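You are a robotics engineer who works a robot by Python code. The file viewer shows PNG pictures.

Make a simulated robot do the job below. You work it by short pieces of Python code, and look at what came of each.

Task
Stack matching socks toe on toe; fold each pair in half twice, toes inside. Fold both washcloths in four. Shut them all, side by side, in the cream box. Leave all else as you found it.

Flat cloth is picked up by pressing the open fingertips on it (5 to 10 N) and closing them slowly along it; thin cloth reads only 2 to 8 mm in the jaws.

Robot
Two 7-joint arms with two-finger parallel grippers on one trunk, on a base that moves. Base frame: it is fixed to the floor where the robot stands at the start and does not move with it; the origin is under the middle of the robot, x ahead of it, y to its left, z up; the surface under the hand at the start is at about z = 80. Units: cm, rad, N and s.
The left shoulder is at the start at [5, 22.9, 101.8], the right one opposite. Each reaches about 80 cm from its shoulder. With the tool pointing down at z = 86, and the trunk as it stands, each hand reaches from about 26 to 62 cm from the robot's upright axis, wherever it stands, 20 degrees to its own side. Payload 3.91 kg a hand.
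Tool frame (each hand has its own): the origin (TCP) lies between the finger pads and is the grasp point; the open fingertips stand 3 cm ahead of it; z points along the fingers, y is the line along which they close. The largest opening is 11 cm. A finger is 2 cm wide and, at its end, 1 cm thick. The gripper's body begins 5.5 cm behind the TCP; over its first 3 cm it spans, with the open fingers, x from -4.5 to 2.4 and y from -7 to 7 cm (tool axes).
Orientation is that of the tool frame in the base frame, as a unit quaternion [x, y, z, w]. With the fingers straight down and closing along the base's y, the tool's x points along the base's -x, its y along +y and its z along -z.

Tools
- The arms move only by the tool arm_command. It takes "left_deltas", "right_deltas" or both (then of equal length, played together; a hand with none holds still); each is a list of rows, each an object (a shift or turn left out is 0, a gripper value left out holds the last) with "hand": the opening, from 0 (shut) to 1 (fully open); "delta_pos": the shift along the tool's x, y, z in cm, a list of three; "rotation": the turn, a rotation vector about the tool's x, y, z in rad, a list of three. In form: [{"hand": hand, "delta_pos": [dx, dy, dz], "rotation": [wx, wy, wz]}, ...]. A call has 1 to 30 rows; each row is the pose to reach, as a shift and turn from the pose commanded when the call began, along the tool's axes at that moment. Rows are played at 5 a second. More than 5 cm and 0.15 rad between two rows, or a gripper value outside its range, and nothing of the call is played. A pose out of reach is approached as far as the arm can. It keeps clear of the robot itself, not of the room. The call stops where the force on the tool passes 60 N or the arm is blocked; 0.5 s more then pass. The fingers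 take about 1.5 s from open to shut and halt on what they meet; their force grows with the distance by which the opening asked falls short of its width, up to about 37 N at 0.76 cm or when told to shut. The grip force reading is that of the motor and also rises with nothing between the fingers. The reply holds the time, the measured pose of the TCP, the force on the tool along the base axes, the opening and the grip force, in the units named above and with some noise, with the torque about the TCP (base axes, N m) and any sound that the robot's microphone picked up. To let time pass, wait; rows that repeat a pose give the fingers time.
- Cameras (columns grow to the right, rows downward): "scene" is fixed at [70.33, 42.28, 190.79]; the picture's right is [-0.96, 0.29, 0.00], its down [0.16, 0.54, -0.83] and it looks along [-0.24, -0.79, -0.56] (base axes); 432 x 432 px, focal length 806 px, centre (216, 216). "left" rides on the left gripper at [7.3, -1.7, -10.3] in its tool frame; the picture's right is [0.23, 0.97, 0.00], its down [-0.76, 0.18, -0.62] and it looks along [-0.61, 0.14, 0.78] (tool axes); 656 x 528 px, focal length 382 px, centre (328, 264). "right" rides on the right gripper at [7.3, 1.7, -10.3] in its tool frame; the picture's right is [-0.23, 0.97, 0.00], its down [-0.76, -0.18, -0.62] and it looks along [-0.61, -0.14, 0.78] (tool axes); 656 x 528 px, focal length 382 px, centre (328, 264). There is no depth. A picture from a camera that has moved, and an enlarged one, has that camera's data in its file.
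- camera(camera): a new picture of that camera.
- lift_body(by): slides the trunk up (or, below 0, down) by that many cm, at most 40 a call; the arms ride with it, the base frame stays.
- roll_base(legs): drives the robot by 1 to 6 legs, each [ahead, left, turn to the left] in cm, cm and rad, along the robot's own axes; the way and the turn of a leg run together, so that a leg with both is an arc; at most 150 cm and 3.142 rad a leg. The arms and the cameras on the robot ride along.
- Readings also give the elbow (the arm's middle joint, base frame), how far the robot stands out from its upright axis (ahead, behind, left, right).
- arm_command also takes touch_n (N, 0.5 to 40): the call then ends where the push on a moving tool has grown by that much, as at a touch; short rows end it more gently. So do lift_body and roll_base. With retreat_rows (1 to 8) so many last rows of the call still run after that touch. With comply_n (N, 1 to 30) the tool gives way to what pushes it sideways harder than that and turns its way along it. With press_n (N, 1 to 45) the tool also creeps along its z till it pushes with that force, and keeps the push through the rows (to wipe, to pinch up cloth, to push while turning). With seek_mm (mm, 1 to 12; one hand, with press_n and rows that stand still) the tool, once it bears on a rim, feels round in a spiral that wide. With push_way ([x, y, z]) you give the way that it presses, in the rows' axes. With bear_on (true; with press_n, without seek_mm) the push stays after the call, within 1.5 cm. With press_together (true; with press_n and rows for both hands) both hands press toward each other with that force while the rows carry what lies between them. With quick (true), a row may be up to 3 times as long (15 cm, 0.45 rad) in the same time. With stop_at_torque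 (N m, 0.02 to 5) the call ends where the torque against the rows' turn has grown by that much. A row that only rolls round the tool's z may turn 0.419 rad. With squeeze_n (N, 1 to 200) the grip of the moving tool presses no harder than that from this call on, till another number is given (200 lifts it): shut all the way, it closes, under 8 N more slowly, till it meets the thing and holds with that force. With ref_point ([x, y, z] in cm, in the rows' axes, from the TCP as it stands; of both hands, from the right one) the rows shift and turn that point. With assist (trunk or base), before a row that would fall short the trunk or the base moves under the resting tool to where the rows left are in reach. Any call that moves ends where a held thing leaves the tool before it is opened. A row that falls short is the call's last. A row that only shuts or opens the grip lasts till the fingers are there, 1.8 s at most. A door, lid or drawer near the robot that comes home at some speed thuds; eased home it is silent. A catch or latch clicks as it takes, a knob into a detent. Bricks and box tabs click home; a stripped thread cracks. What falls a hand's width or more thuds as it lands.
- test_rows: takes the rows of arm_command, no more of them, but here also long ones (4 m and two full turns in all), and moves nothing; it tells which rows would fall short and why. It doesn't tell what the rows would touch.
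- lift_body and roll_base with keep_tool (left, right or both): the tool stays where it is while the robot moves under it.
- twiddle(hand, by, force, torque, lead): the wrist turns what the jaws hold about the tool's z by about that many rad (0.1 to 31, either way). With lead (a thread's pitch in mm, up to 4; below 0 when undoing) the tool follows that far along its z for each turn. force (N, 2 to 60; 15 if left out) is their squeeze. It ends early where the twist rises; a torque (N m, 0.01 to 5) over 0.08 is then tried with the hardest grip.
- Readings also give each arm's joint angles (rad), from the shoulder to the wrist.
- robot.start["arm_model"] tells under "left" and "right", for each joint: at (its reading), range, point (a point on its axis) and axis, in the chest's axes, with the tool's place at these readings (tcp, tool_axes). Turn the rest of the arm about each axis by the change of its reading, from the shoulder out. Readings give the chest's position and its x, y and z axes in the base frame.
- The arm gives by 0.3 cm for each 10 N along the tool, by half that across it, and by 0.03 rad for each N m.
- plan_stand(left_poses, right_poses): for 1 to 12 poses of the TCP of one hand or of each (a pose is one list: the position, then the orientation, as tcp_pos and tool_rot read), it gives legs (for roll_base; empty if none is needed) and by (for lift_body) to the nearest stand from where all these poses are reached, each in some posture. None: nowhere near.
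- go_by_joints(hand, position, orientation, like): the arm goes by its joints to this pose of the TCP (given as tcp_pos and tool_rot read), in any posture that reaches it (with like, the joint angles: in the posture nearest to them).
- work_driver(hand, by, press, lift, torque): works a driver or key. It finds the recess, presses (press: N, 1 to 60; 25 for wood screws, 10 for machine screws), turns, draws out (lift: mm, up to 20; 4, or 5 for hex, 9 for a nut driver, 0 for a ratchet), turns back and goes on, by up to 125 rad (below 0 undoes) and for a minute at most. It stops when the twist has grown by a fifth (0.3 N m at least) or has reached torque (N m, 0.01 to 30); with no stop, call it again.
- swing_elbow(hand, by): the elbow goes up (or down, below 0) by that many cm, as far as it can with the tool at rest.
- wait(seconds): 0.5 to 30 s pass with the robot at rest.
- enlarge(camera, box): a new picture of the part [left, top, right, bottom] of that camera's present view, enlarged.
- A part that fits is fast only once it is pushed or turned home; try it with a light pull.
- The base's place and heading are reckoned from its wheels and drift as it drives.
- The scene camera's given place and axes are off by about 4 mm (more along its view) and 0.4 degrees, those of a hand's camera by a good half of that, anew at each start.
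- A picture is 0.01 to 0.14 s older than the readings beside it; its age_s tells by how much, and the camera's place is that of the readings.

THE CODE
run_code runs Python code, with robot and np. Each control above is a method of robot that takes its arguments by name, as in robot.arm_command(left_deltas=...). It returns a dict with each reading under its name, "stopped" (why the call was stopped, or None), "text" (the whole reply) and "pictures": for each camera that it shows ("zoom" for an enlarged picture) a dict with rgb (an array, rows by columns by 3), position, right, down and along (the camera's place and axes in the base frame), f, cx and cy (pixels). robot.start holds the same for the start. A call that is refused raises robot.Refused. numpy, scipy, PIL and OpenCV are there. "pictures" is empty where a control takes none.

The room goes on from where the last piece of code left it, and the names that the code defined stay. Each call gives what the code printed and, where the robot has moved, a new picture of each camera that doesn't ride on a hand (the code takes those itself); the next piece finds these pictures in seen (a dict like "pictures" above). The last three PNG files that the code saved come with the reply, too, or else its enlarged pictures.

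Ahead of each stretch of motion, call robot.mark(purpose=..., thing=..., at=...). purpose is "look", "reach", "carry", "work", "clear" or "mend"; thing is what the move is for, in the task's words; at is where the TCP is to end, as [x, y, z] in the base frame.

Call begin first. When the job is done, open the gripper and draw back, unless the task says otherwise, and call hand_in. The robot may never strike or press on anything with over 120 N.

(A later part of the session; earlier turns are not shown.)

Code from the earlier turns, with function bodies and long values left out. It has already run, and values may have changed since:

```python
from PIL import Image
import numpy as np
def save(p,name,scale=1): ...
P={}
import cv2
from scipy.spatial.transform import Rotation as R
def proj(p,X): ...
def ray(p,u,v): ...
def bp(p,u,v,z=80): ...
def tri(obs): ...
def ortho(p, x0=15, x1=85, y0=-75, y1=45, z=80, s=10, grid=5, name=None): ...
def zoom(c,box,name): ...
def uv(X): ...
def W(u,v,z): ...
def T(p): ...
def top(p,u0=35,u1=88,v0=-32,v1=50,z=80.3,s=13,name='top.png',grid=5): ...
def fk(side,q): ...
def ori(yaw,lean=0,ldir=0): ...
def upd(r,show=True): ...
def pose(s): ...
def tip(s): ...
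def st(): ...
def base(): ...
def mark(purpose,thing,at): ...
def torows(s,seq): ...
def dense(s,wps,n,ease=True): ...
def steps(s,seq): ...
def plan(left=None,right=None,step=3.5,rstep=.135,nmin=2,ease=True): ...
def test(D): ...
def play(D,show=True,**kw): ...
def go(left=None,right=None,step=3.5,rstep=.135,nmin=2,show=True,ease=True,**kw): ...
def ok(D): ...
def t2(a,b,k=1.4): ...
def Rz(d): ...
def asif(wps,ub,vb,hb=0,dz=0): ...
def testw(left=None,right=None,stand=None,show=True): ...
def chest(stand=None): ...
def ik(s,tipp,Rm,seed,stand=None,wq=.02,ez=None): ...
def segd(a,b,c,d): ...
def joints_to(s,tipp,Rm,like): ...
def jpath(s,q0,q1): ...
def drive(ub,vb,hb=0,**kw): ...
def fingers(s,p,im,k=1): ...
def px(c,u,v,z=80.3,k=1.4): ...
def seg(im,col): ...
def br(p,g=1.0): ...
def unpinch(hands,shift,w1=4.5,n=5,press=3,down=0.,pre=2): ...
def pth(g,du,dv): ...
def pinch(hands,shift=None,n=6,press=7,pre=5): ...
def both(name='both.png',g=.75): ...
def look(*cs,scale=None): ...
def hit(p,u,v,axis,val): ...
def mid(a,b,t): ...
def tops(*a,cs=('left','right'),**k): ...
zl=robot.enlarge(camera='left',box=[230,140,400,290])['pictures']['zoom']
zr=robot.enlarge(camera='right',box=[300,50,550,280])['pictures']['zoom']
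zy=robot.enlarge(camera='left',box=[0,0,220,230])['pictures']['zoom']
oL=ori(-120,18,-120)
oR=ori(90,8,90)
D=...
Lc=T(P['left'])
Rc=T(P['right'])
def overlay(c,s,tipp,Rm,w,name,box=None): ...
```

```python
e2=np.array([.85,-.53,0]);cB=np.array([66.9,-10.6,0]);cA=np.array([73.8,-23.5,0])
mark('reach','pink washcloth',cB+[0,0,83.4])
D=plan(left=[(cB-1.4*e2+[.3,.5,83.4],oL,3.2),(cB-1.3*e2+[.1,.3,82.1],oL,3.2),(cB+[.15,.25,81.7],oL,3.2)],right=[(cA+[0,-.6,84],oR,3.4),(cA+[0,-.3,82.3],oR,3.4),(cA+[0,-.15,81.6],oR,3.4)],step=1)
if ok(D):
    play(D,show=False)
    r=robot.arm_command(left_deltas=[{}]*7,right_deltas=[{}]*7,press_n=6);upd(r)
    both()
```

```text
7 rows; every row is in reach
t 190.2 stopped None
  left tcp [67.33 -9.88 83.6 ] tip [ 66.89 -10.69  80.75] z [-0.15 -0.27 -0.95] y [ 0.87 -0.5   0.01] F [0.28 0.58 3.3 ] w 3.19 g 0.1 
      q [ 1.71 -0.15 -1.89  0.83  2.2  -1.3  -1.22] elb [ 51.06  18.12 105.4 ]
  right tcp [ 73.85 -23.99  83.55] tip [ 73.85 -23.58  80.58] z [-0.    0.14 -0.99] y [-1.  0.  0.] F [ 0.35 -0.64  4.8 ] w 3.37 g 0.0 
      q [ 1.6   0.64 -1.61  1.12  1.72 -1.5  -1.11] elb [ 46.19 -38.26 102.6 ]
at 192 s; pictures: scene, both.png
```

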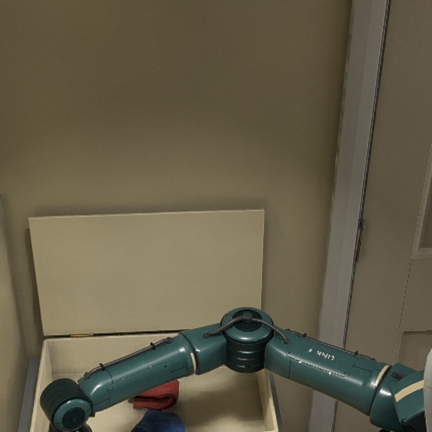

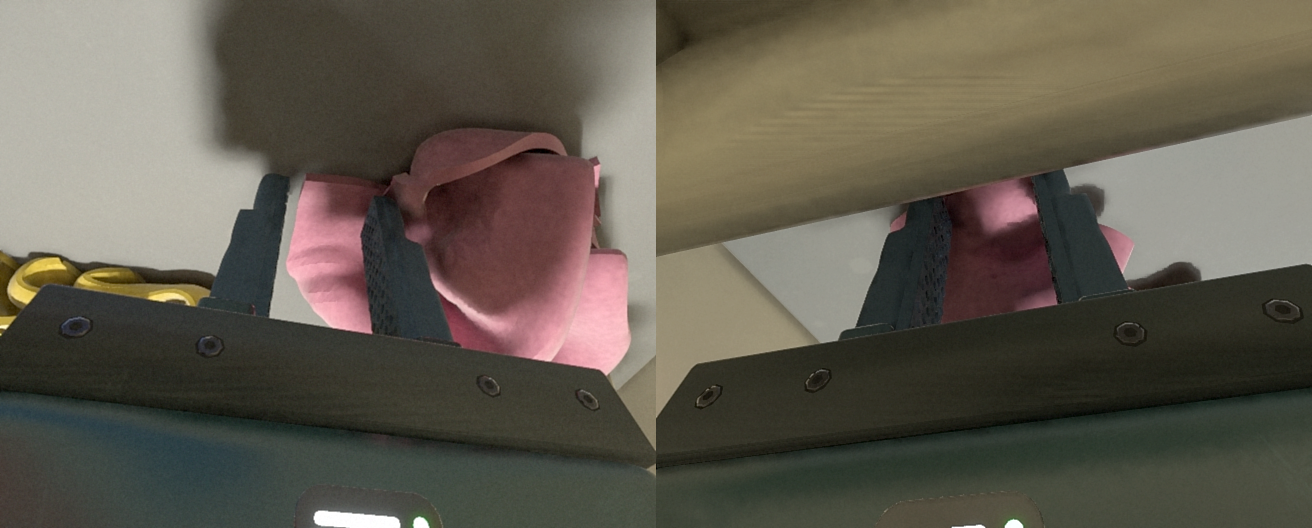

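```python
a=robot.enlarge(camera='left',box=[240,110,480,330])['pictures']['zoom'];save(br(a,.6),'z0.png',1.3)
a=robot.enlarge(camera='right',box=[220,130,480,330])['pictures']['zoom'];save(br(a,.6),'z1.png',1.3)
```

```text
at 192 s; pictures: z0.png, z1.png
```

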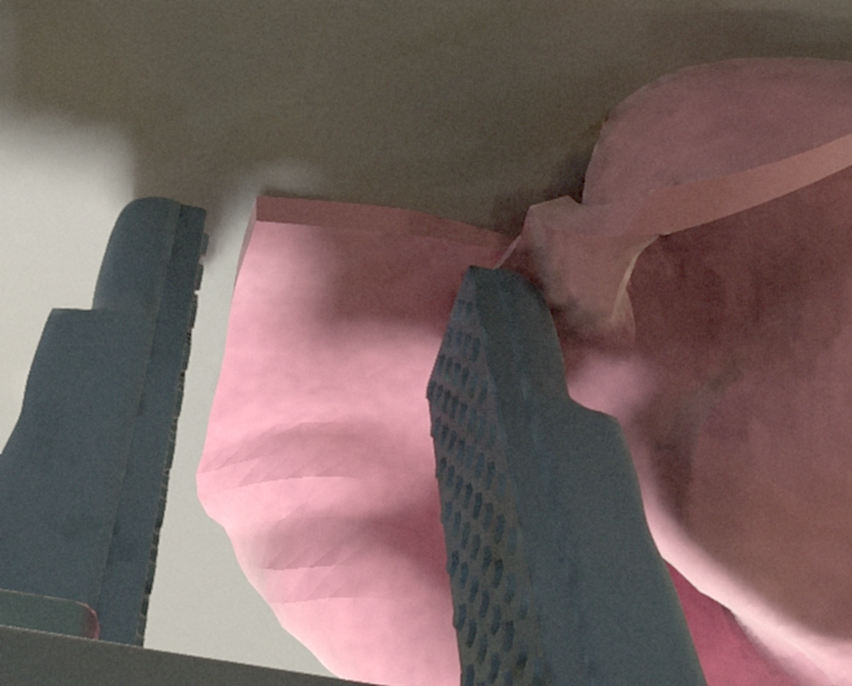

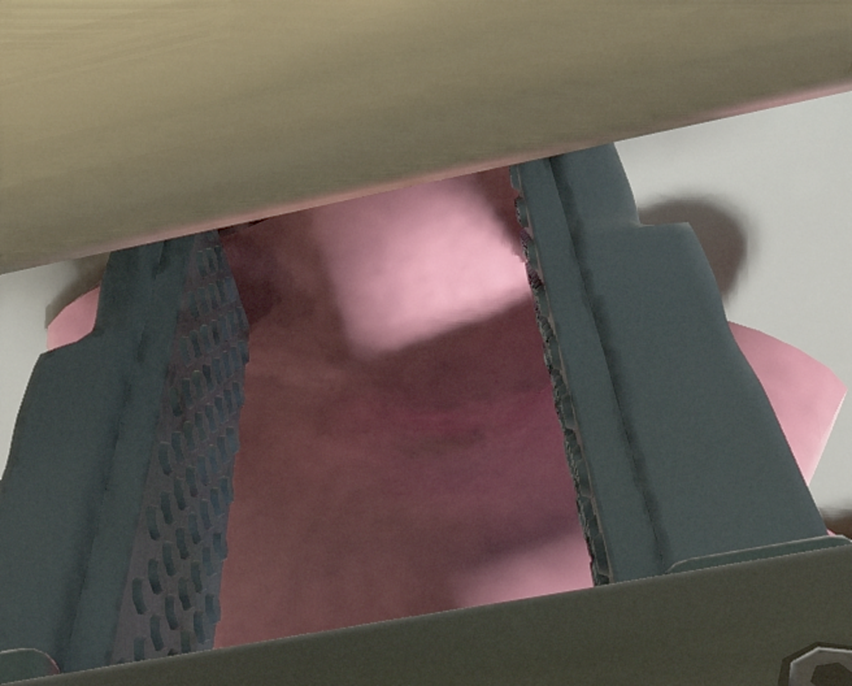

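```python
mark('work','pink washcloth',[67.3,-9.9,83.5])
pinch(['left','right'],n=4,pre=2,press=6.5)
both()
```

```text
t 199.8 stopped None
  left tcp [ 67.33 -10.    83.52] tip [ 66.9  -10.83  80.67] z [-0.14 -0.28 -0.95] y [ 0.87 -0.5   0.01] F [1.53 0.04 6.9 ] w 0.34 g 36.9 
      q [ 1.7  -0.15 -1.88  0.83  2.19 -1.29 -1.22] elb [ 51.07  18.12 105.31]
  right tcp [ 73.86 -23.85  83.57] tip [ 73.88 -23.43  80.6 ] z [ 0.01  0.14 -0.99] y [-1.    0.   -0.01] F [0.67 0.66 6.4 ] w 0.68 g 5.0 
      q [ 1.6   0.65 -1.6   1.13  1.72 -1.49 -1.1 ] elb [ 46.12 -38.36 102.49]
at 200 s; pictures: scene, both.png
```

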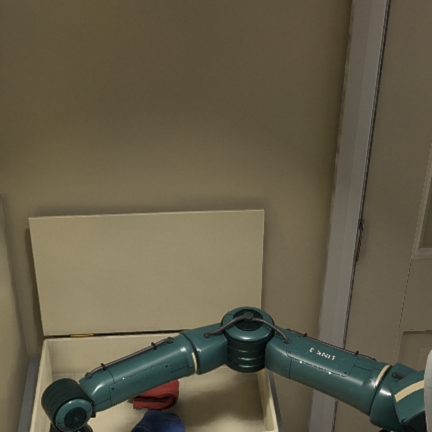

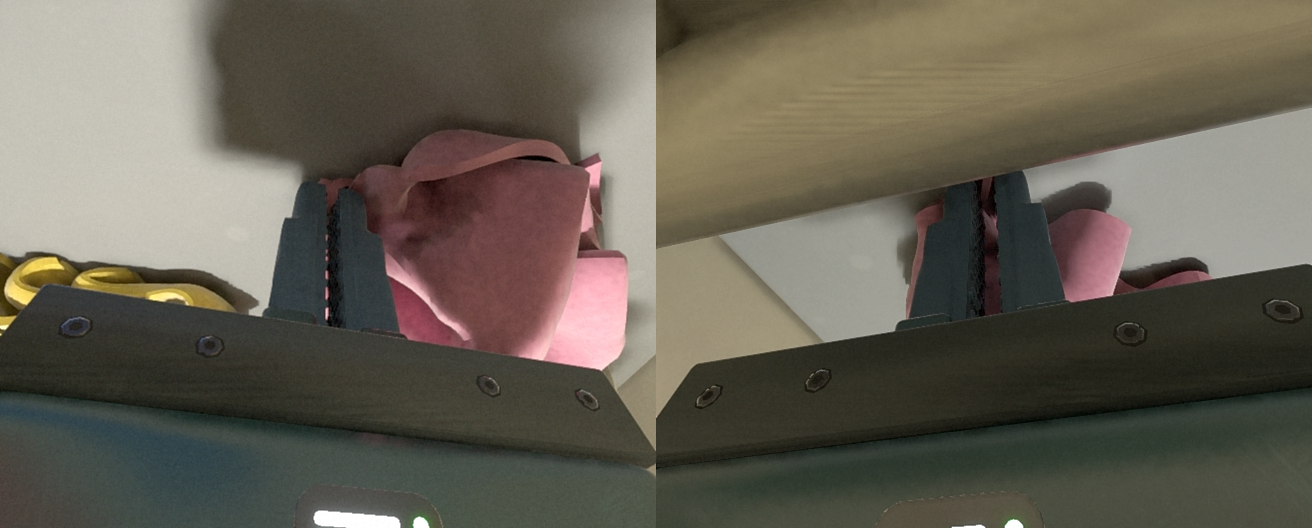

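```python
mark('work','pink washcloth',[68,-6,92])
gl,gr=tip('left').copy(),tip('right').copy()
go(left=[(gl+[0,.3,3],None,0),(gl+[1,3.5,8],ori(-108,14,-108),0)],right=[(gr+[0,0,3],None,0),(gr+[-2,1.5,8],ori(95,8,95),0)],step=1.5)
look('left','right',scale=1.3)
```

```text
t 201.9 stopped None
  left tcp [68.08 -6.69 91.23] tip [67.84 -7.36 88.31] z [-0.08 -0.22 -0.97] y [ 0.95 -0.31 -0.01] F [ 0.17  0.14 -0.2 ] w 0.32 g 37.6 
      q [ 1.88 -0.07 -1.88  0.92  2.21 -1.38 -0.98] elb [ 50.41  20.56 110.7 ]
  right tcp [ 71.95 -22.44  91.26] tip [ 71.89 -22.04  88.29] z [-0.02  0.13 -0.99] y [-1.   -0.09  0.01] F [ 0.62 -0.47 -0.4 ] w 0.41 g 37.1 
      q [ 1.71  0.65 -1.54  1.19  1.76 -1.67 -1.11] elb [ 45.82 -38.44 105.5 ]
at 202 s; pictures: scene, left.png, right.png
```

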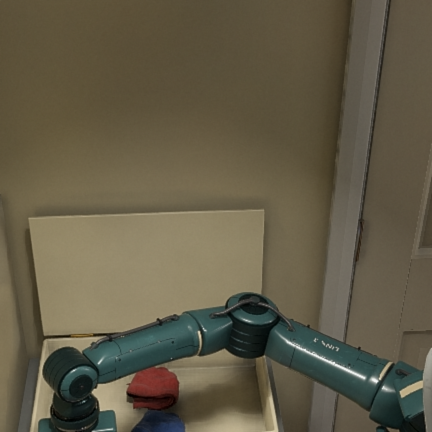

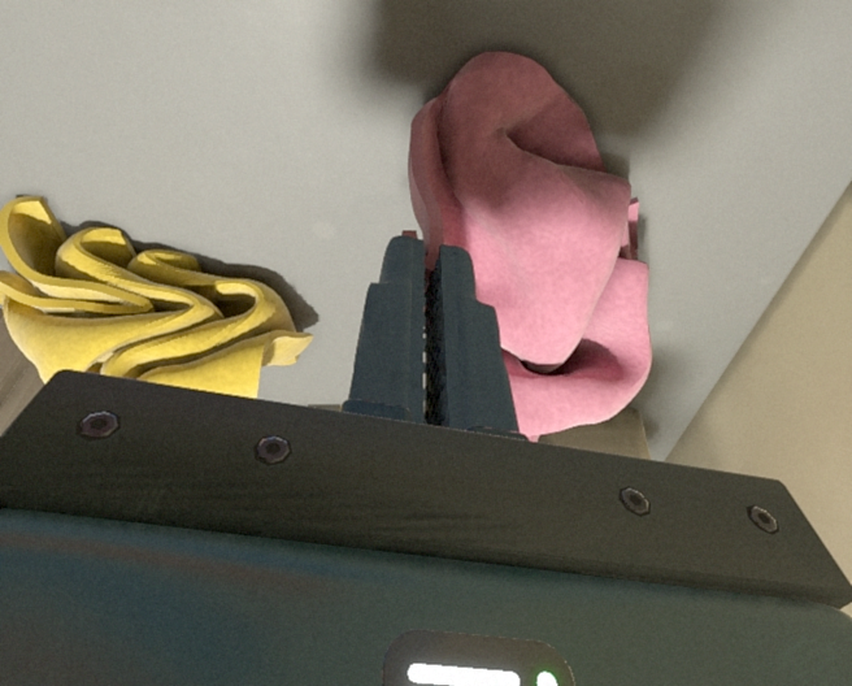

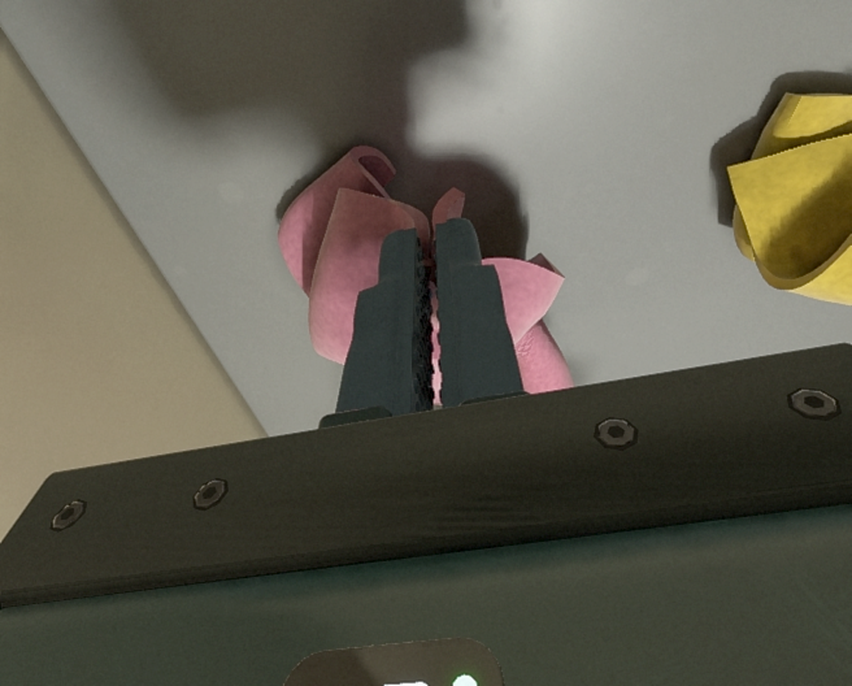

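```python
oL=ori(-90,15,-90);oR=ori(90,15,90)
mark('work','pink washcloth',[68,18,111])
D=plan(left=[([68,-2,98],ori(-98,15,-98)),([68,6,106],oL),([68,17,108],oL)],right=[([69.5,-20,98],ori(92,12,92)),([68,-13,106],oR),([68,-2.5,108],oR)],step=2.5)
if ok(D):
    play(D)
    look('left','right',scale=1.3)
```

```text
18 rows; every row is in reach
t 206.2 stopped None
  left tcp [ 68.02  17.81 110.99] tip [ 68.01  17.02 108.09] z [-0.   -0.26 -0.97] y [ 1.  0. -0.] F [ 0.31 -0.03  0.  ] w 0.32 g 36.9 
      q [ 2.24  0.48 -1.85  1.07  2.29 -1.74 -0.92] elb [ 43.78  37.18 119.01]
  right tcp [ 67.96  -3.26 110.84] tip [ 67.97  -2.48 107.94] z [ 0.    0.26 -0.97] y [-1.  0. -0.] F [ 0.31 -0.44 -0.2 ] w 0.41 g 37.3 
      q [ 2.03  0.22 -1.42  0.94  1.99 -1.83 -0.71] elb [ 47.82 -25.98 115.61]
at 208 s; pictures: scene, left.png, right.png
```

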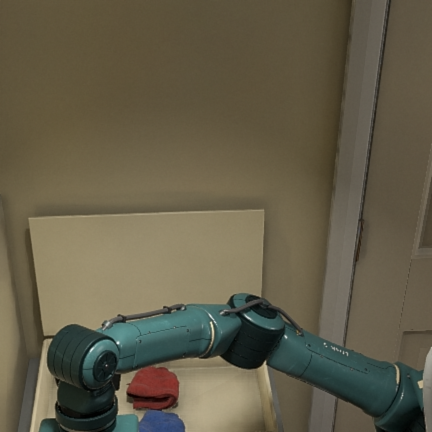

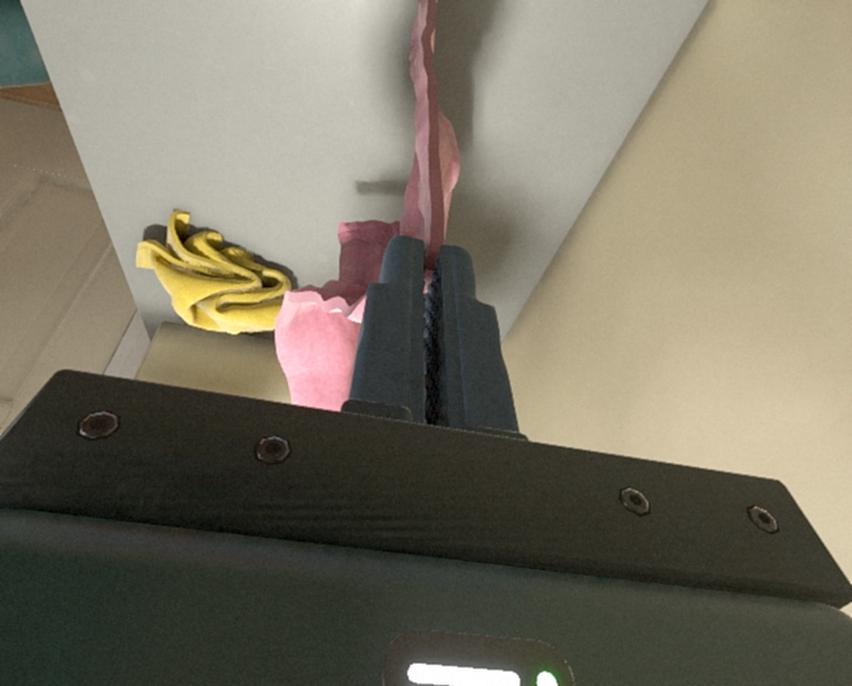

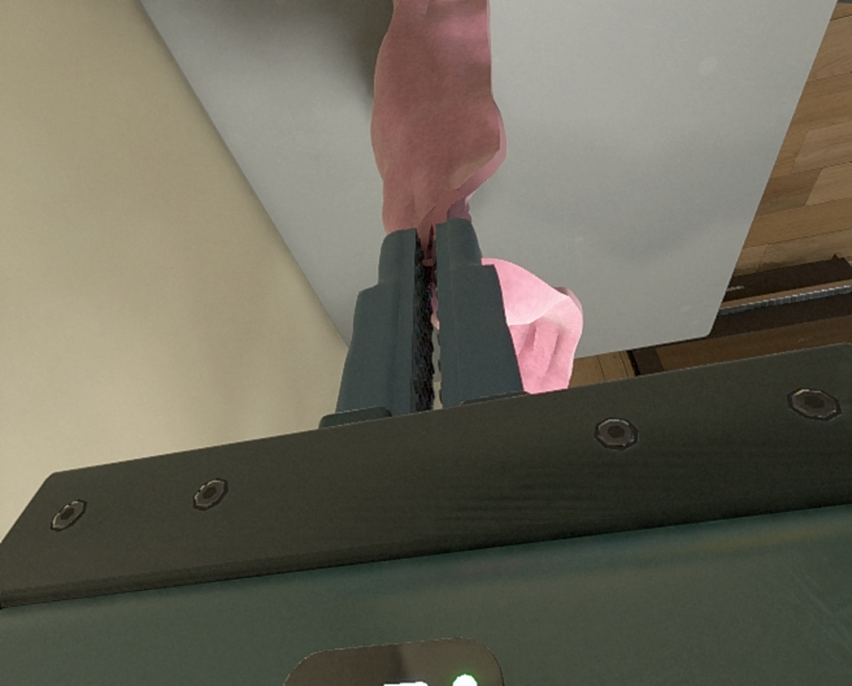

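```python
X,e=tri([(T(P['left']),283/1.3,300/1.3),(T(P['right']),578/1.3,300/1.3)]);print(X,e,np.linalg.norm(X-tip('left'))+np.linalg.norm(X-tip('right')))
mark('work','pink washcloth',[68,19.8,111])
go(left=[([68,19,108],)],right=[([68,-4.5,108],)],step=.7)
look('left','right',scale=1.3)
```

```text
[ 62.17   7.21 102.51] [array([-1.7,  0. ]), array([-1.7,  0. ])] 25.244617858357685
t 209.7 stopped None
  left tcp [ 68.01  19.78 110.81] tip [ 68.    19.   107.91] z [-0.   -0.26 -0.97] y [ 1.  0. -0.] F [ 0.56  0.23 -0.4 ] w 0.32 g 37.3 
      q [ 2.23  0.52 -1.84  1.07  2.27 -1.75 -0.95] elb [ 43.44  38.34 118.61]
  right tcp [ 67.97  -5.26 110.9 ] tip [ 67.98  -4.48 108.  ] z [ 0.    0.26 -0.97] y [-1. -0. -0.] F [ 0.94 -0.09 -0.1 ] w 0.41 g 36.8 
      q [ 2.02  0.27 -1.41  0.97  1.99 -1.84 -0.72] elb [ 47.55 -27.58 115.39]
at 212 s; pictures: scene, left.png, right.png
```

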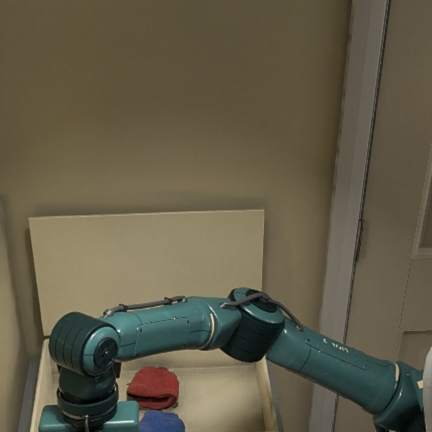

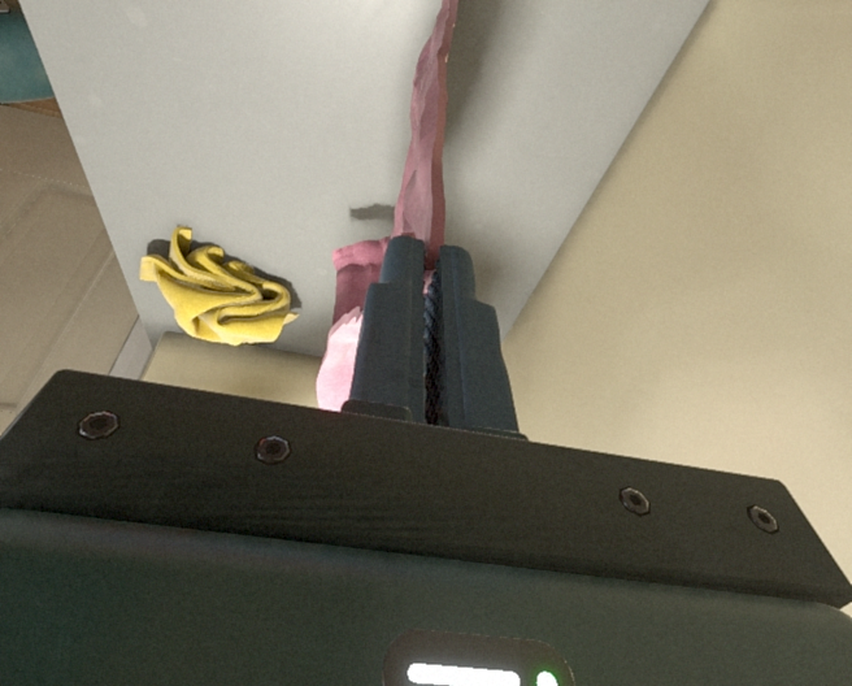

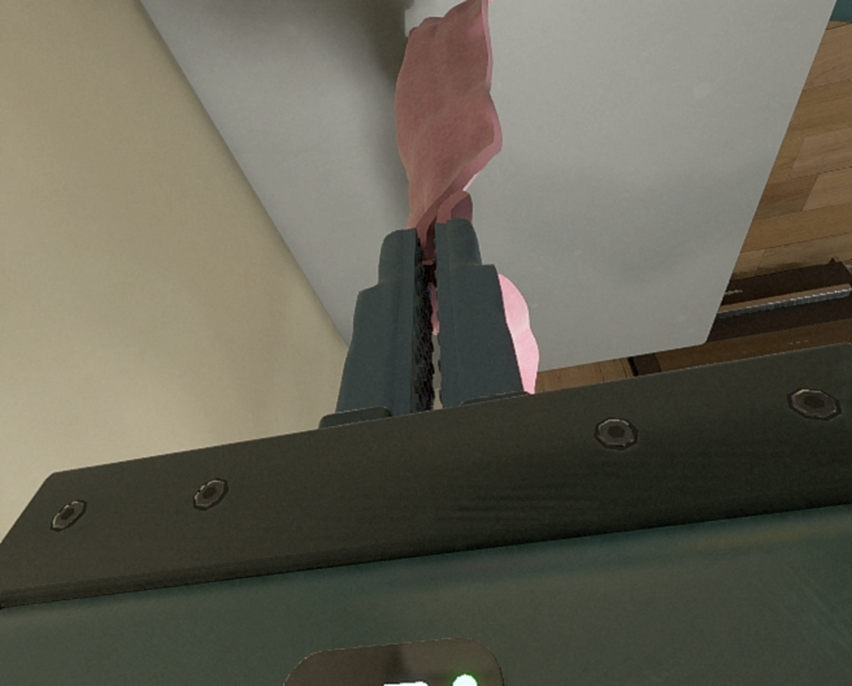

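```python
vl,vr=22,-3
mark('work','pink washcloth',[69,vl+.8,93])
def two(pts,lean=15):
    Lw=[];Rw=[]
    for u,z,f in pts:
        F=R.from_rotvec([0,-np.radians(f),0]).as_matrix()
        Lw.append(([u,vl,z],F@ori(-90,lean,-90)));Rw.append(([u,vr,z],F@ori(90,lean,90)))
    return dict(left=Lw,right=Rw)
D=plan(**two([(56,108.5,0),(48,107.5,0)]),step=2.5)
if ok(D) and testw(**two([(48,107.5,0),(54,102,0),(69,90,0),(60,92,15),(53,82,25)])):
    play(D,show=False)
    go(**two([(49.5,105,0),(54,102.3,0),(61,97,0),(69,89.5,0)]),step=1.6)
    look('left','right',scale=1.3)
    tops(42,76,-10,28,z=80.4,s=17,grid=2)
```

```text
10 rows; every row is in reach
None every row is in reach
t 220.0 stopped None
  left tcp [69.06 22.84 92.49] tip [69.07 22.09 89.59] z [ 0.   -0.25 -0.97] y [1. 0. 0.] F [ 0.1   0.02 -0.2 ] w 0.32 g 37.2 
      q [ 2.01  0.72 -1.98  1.41  2.12 -1.37 -0.97] elb [ 43.61  43.72 111.7 ]
  right tcp [69.06 -3.73 92.4 ] tip [69.07 -2.96 89.5 ] z [ 0.    0.26 -0.97] y [-1.  0. -0.] F [ 0.55 -0.18  0.  ] w 0.41 g 37.3 
      q [ 1.73  0.38 -1.54  1.3   1.85 -1.49 -0.65] elb [ 49.38 -31.06 106.69]
at 220 s; pictures: scene, left.png, right.png, t.png
```

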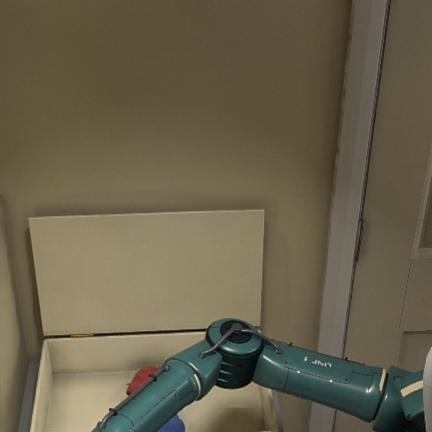

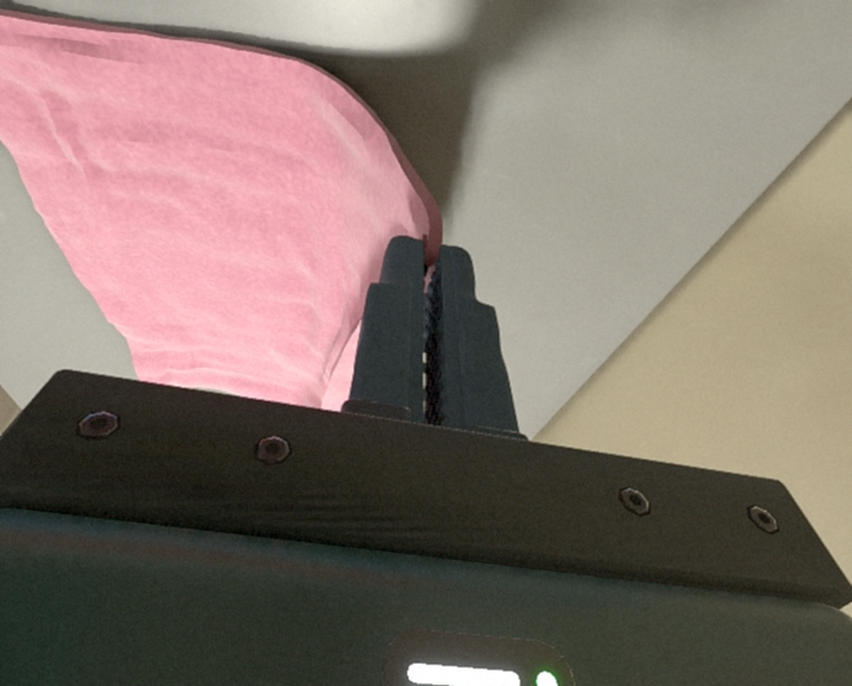

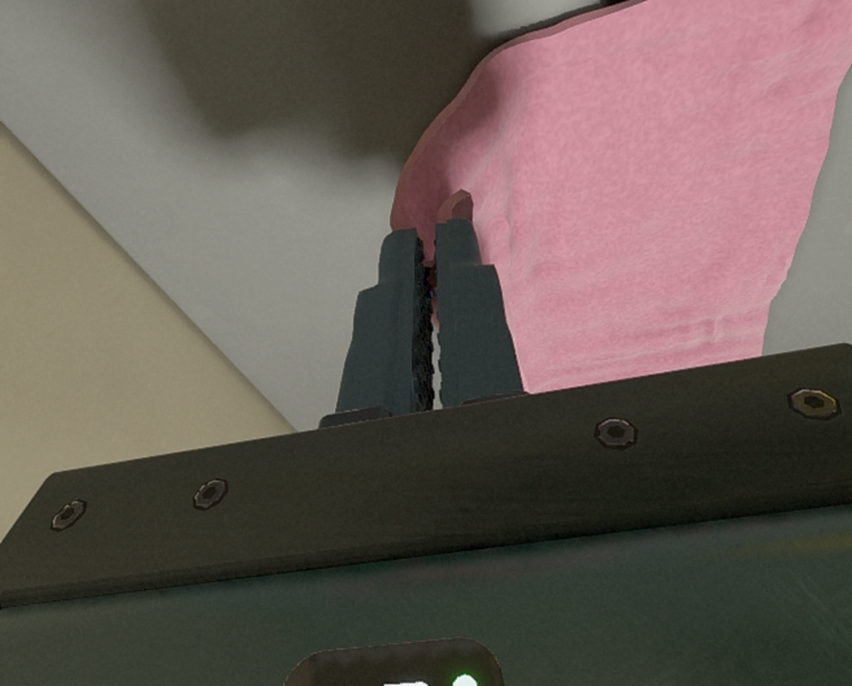

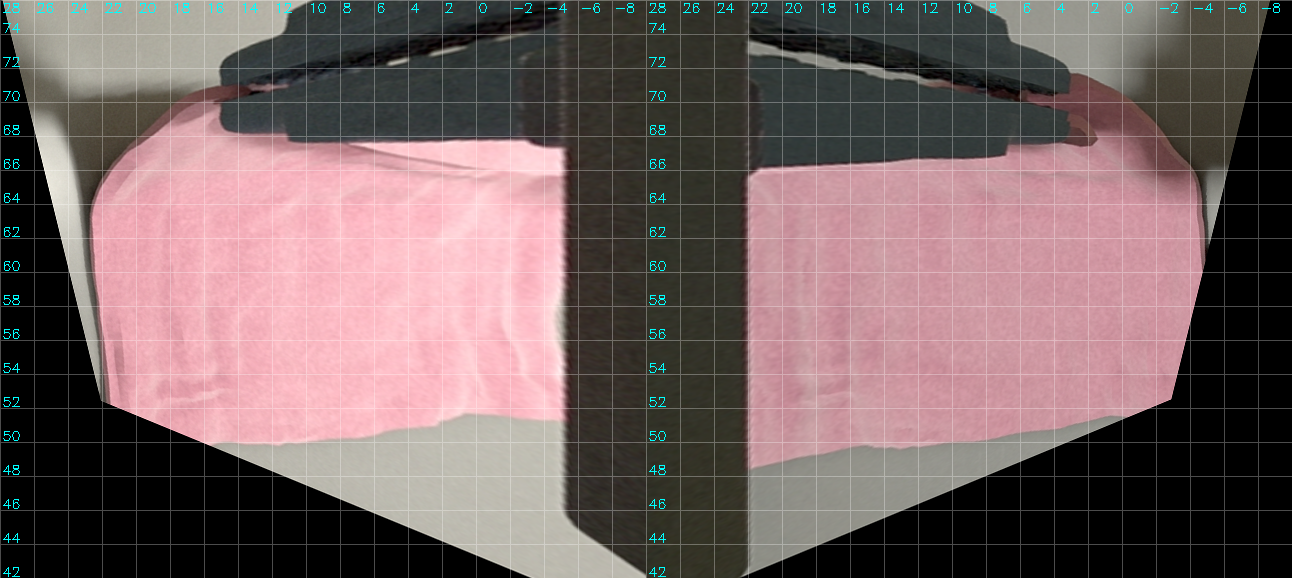

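```python
def F(f): return R.from_rotvec([0,-np.radians(f),0]).as_matrix()
mark('work','pink washcloth',[50.5,22.3,87.5])
Lw=[([65.5,22,91.8],F(0)@ori(-90,15,-90)),([59,21.8,91.5],F(8)@ori(-90,15,-90)),([53.8,21.7,88],F(14)@ori(-92,12,-90)),([51,21.6,84.8],F(18)@ori(-95,10,-90))]
Rw=[([66.5,-3,91],F(0)@ori(90,15,90)),([61.5,-3.2,90.7],F(8)@ori(90,15,90)),([57,-3.3,87.7],F(14)@ori(88,12,90)),([54.6,-3.4,84.8],F(18)@ori(85,10,90))]
D=plan(left=Lw,right=Rw,step=1.6)
if ok(D):
    play(D)
    look('left','right',scale=1.3)
    tops(42,72,-10,28,z=80.5,s=17,grid=2)
```

```text
18 rows; every row is in reach
t 223.9 stopped None
  left tcp [50.06 22.15 87.66] tip [50.96 21.61 84.85] z [ 0.3  -0.18 -0.94] y [ 0.94 -0.09  0.32] F [ 0.47  0.21 -0.2 ] w 0.32 g 37.2 
      q [ 2.19  1.2  -2.08  2.48  1.52 -1.18 -0.4 ] elb [ 32.29  52.96 108.6 ]
  right tcp [53.69 -4.   87.66] tip [54.59 -3.46 84.85] z [ 0.3   0.18 -0.94] y [-0.95  0.08 -0.29] F [0.89 0.61 0.8 ] w 0.4 g 36.5 
      q [ 1.77  0.61 -1.65  2.21  1.41 -1.33  0.11] elb [ 46.3  -37.42 107.09]
at 224 s; pictures: scene, left.png, right.png, t.png
```

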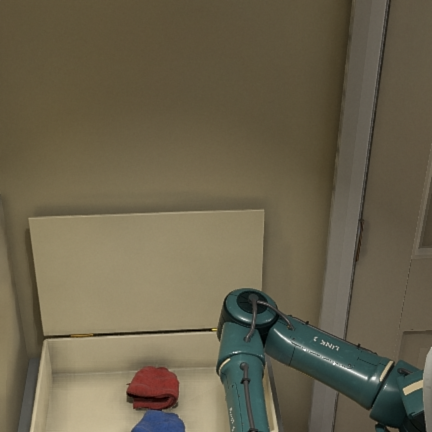

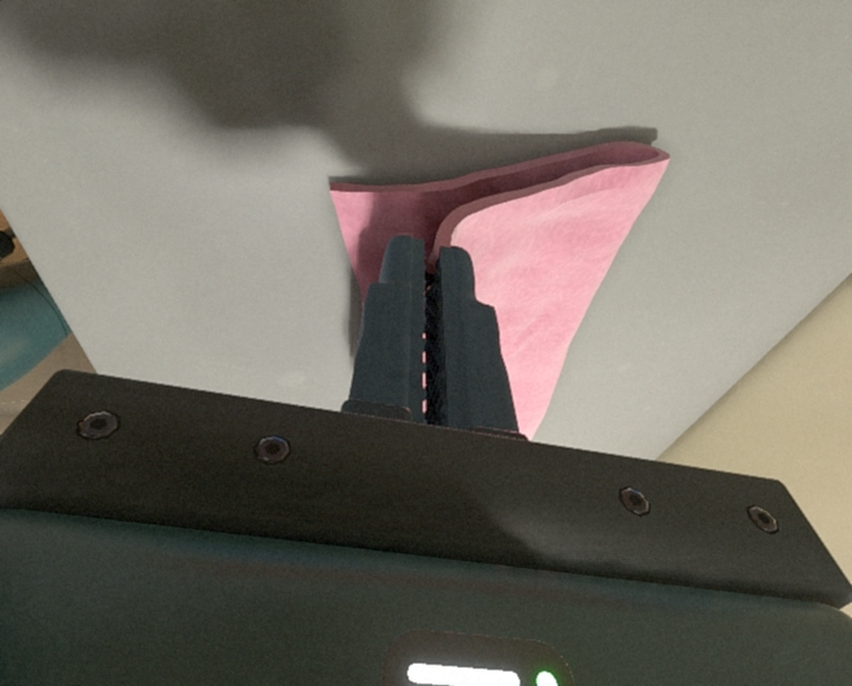

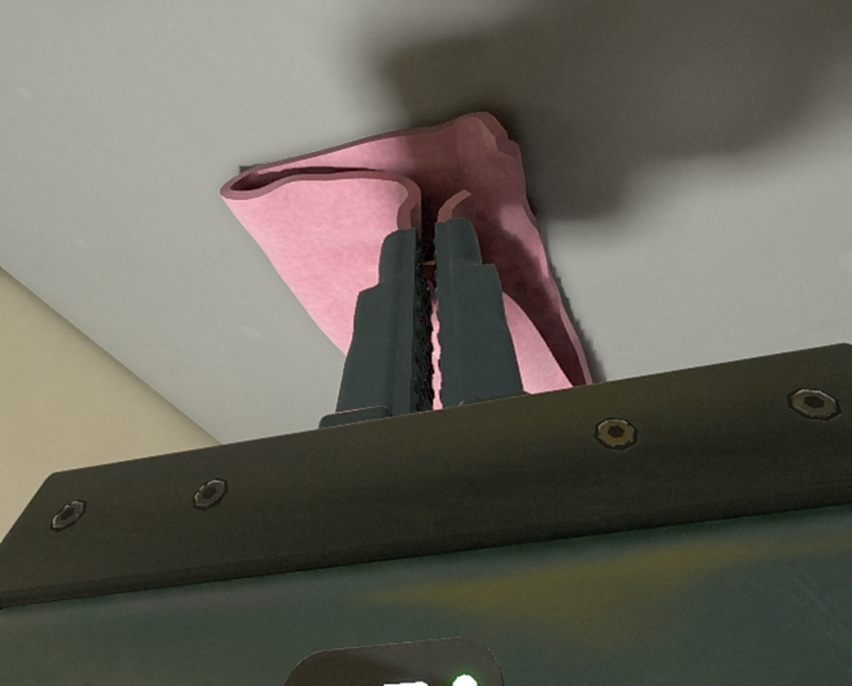

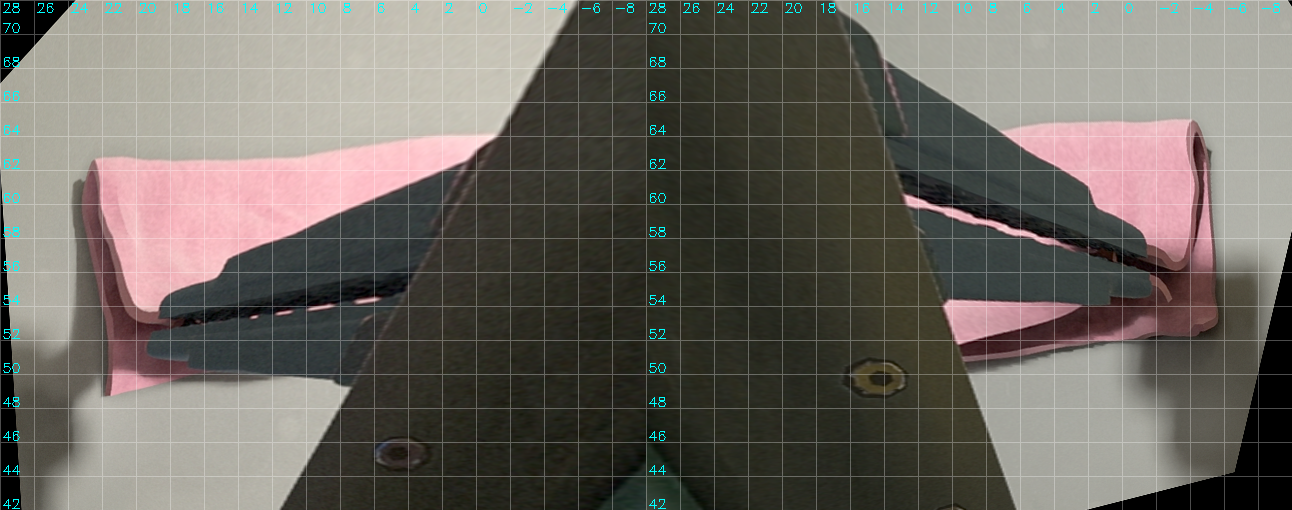

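```python
a=robot.enlarge(camera='right',box=[320,60,440,170])['pictures']['zoom'];save(br(a,.5),'z1.png',1.0)
mark('work','pink washcloth',[49.2,21.7,84.6])
oLe=F(12)@ori(-96,8,-90);oRe=F(16)@ori(84,8,90)
D=plan(left=[([50,21.4,83],oLe),([49.7,21.3,81.7],oLe)],right=[([54,-3.7,83],oRe),([53.9,-3.8,81.7],oRe)],step=1)
if ok(D):
    play(D,show=False)
    mark('clear','pink washcloth',[49,21.7,92])
    go(left=[([48.7,21.4,81.7],F(8)@ori(-96,8,-90),3)],right=[([52.5,-3.7,81.6],oRe,3.6)],nmin=4,show=False)
    both('b0.png')
    go(left=[([48.5,21.6,84.5],F(4)@ori(-96,8,-90)),([52,21,91],ori(-95,5,-90),5.5)],right=[([52.3,-3.9,84.5],oRe),([55,-4,92],ori(85,5,90),5.5)],step=2.5)
    both()
    tops(42,72,-10,28,z=80.8,s=17,grid=2)
```

```text
5 rows; every row is in reach
t 228.5 stopped None
  left tcp [51.95 21.19 93.99] tip [51.94 20.93 91.  ] z [-0.   -0.09 -1.  ] y [ 1.   -0.09  0.  ] F [ 0.32  0.38 -0.3 ] w 5.52 g 0.1 
      q [ 2.28  0.94 -2.    2.13  2.04 -1.44 -0.57] elb [ 36.76  48.73 114.01]
  right tcp [54.93 -4.26 94.98] tip [54.94 -3.99 91.99] z [ 0.    0.09 -1.  ] y [-1.    0.09  0.  ] F [ 0.04 -0.2   0.3 ] w 5.5 g 0.0 
      q [ 1.88  0.52 -1.54  1.87  1.9  -1.57 -0.12] elb [ 46.85 -34.81 110.49]
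at 229 s; pictures: scene, b0.png, both.png, t.png
```

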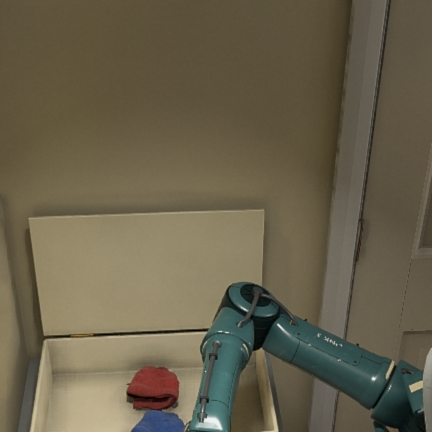

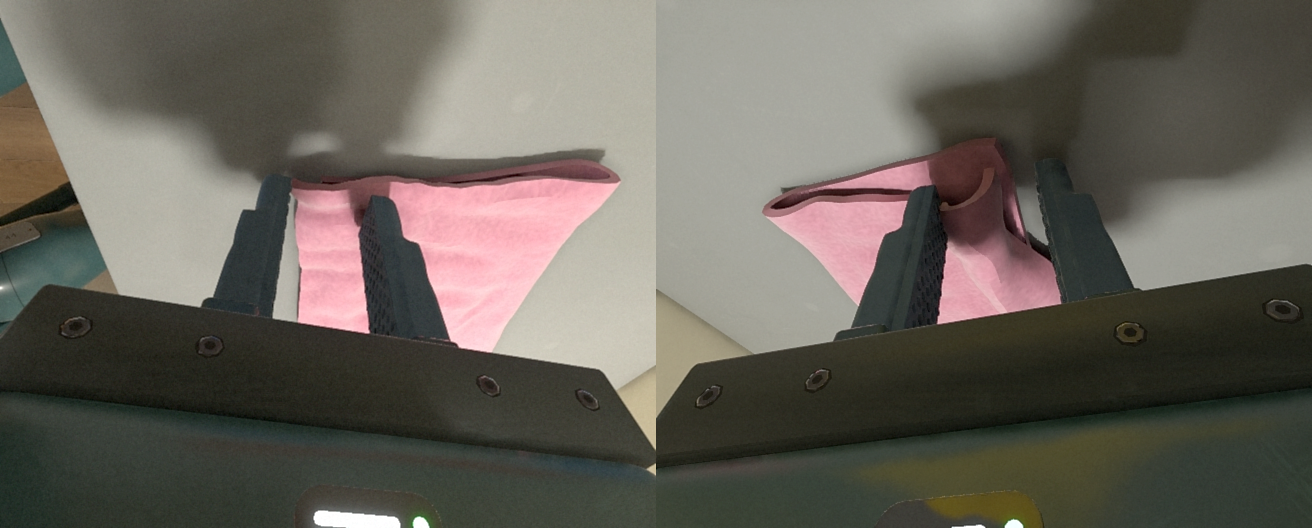

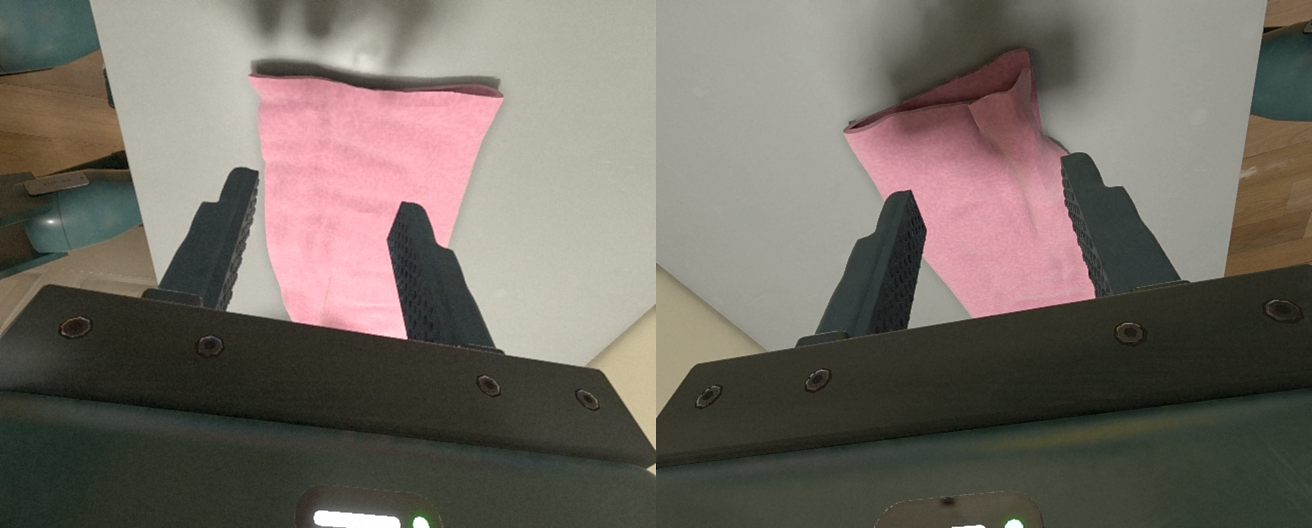

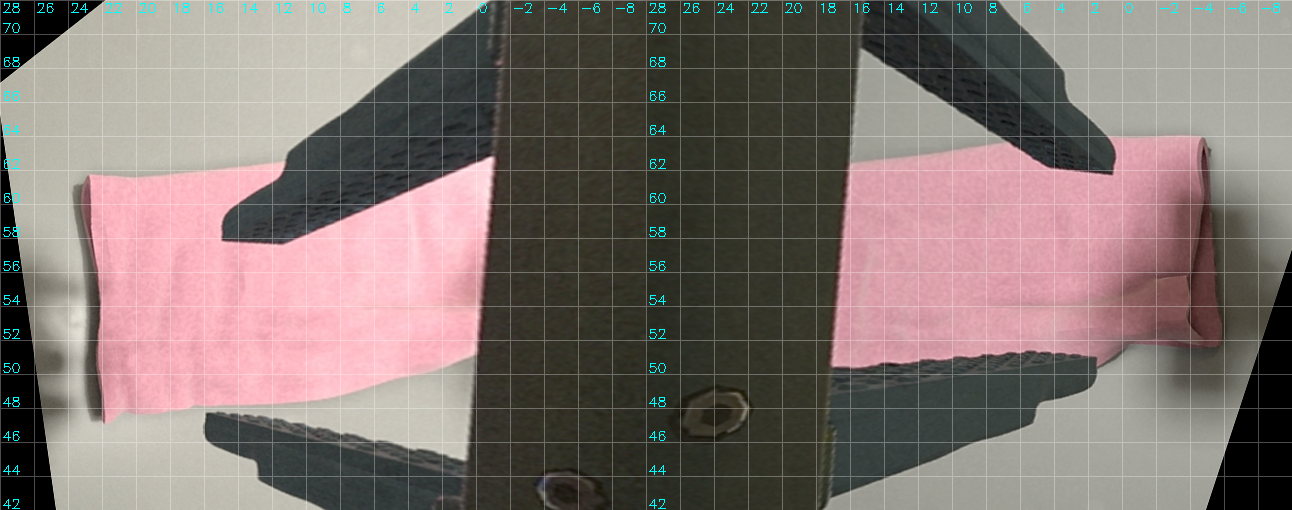

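```python
a=robot.enlarge(camera='right',box=[260,20,440,190])['pictures']['zoom'];save(br(a,.6),'z1.png',1.3)
a=robot.enlarge(camera='left',box=[220,40,400,150])['pictures']['zoom'];save(br(a,.8),'z0.png',1.3)
```

```text
at 229 s; pictures: z1.png, z0.png
```

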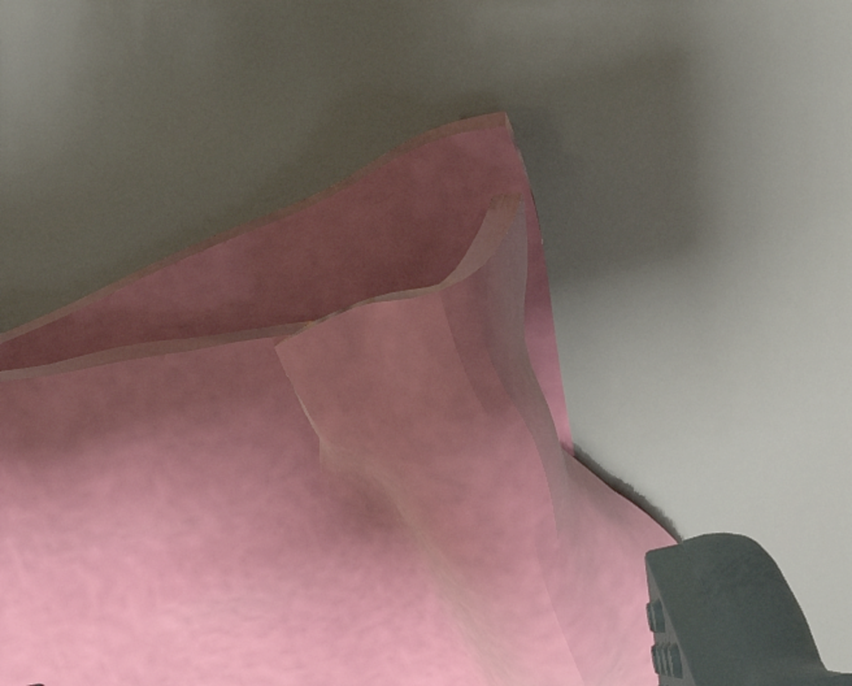

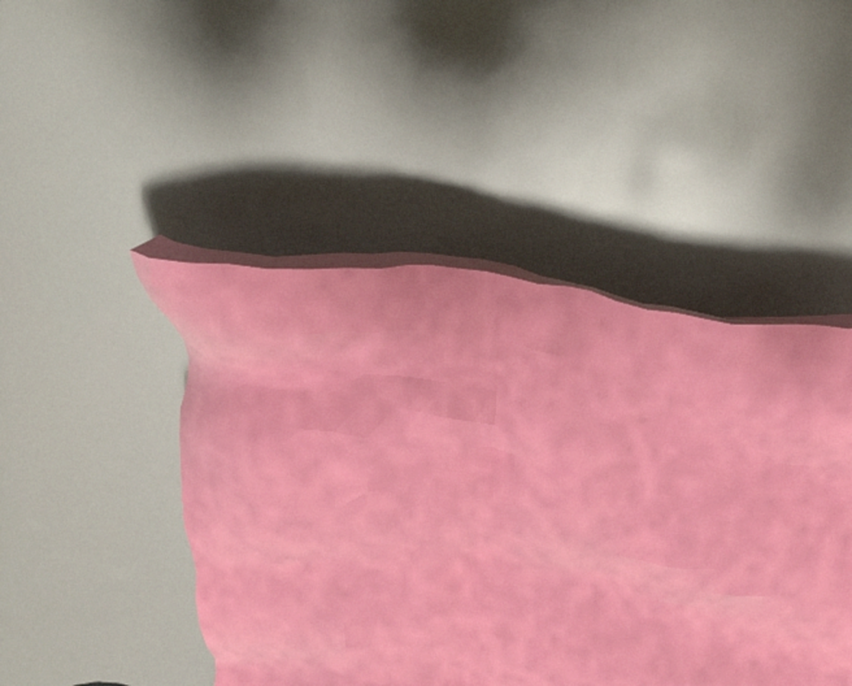

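```python
mark('reach','pink washcloth',[56.1,8.8,83.7])
D=plan(right=[([56,4,90],ori(35),6.5),([56.1,8.8,85],ori(7),6.5),([56.1,8.8,81.6],ori(7),6.5)],left=[([55,30,93],ori(-92,22,-90),9),([56,34,94],ori(-90,42,-90),9)])
if ok(D):
    play(D,show=False)
    r=robot.arm_command(right_deltas=[{}]*6,press_n=7);upd(r,False)
    mark('work','pink washcloth',[56.1,8.8,90])
    pinch(['right'],pre=1)
    both('b0.png')
    g=tip('right').copy()
    go(right=[(g+[0,0,7],None,0)],step=1.5)
    both()
```

```text
14 rows; every row is in reach
t 236.9 stopped None
  left tcp [55.92 36.04 96.22] tip [55.93 34.03 93.99] z [ 0.   -0.67 -0.74] y [1. 0. 0.] F [ 0.32  0.38 -0.2 ] w 9.02 g 0.0 
      q [ 2.16  1.42 -1.97  1.7   2.38 -1.51 -1.24] elb [ 27.12  55.14 104.8 ]
  right tcp [56.14  8.8  83.81] tip [56.16  8.82 80.81] z [ 0.01  0.01 -1.  ] y [-0.12  0.99  0.  ] F [0.16 0.65 6.9 ] w 0.94 g 36.6 
      q [ 1.81  0.03 -1.81  1.55  1.82 -1.35  1.33] elb [ 50.72 -20.21 108.8 ]
t 238.7 stopped None
  left tcp [55.95 36.03 96.21] tip [55.96 34.03 93.98] z [ 0.   -0.67 -0.74] y [1. 0. 0.] F [ 0.38  0.6  -0.3 ] w 9.02 g 0.0 
      q [ 2.16  1.42 -1.97  1.7   2.38 -1.51 -1.24] elb [ 27.12  55.14 104.8 ]
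  right tcp [56.17  8.83 90.58] tip [56.18  8.84 87.58] z [ 0.01  0.   -1.  ] y [-0.13  0.99  0.  ] F [ 0.   0.  -0.3] w 0.92 g 37.1 
      q [ 1.9   0.04 -1.7   1.51  1.91 -1.48  1.3 ] elb [ 49.88 -20.61 111.7 ]
at 239 s; pictures: scene, b0.png, both.png
```

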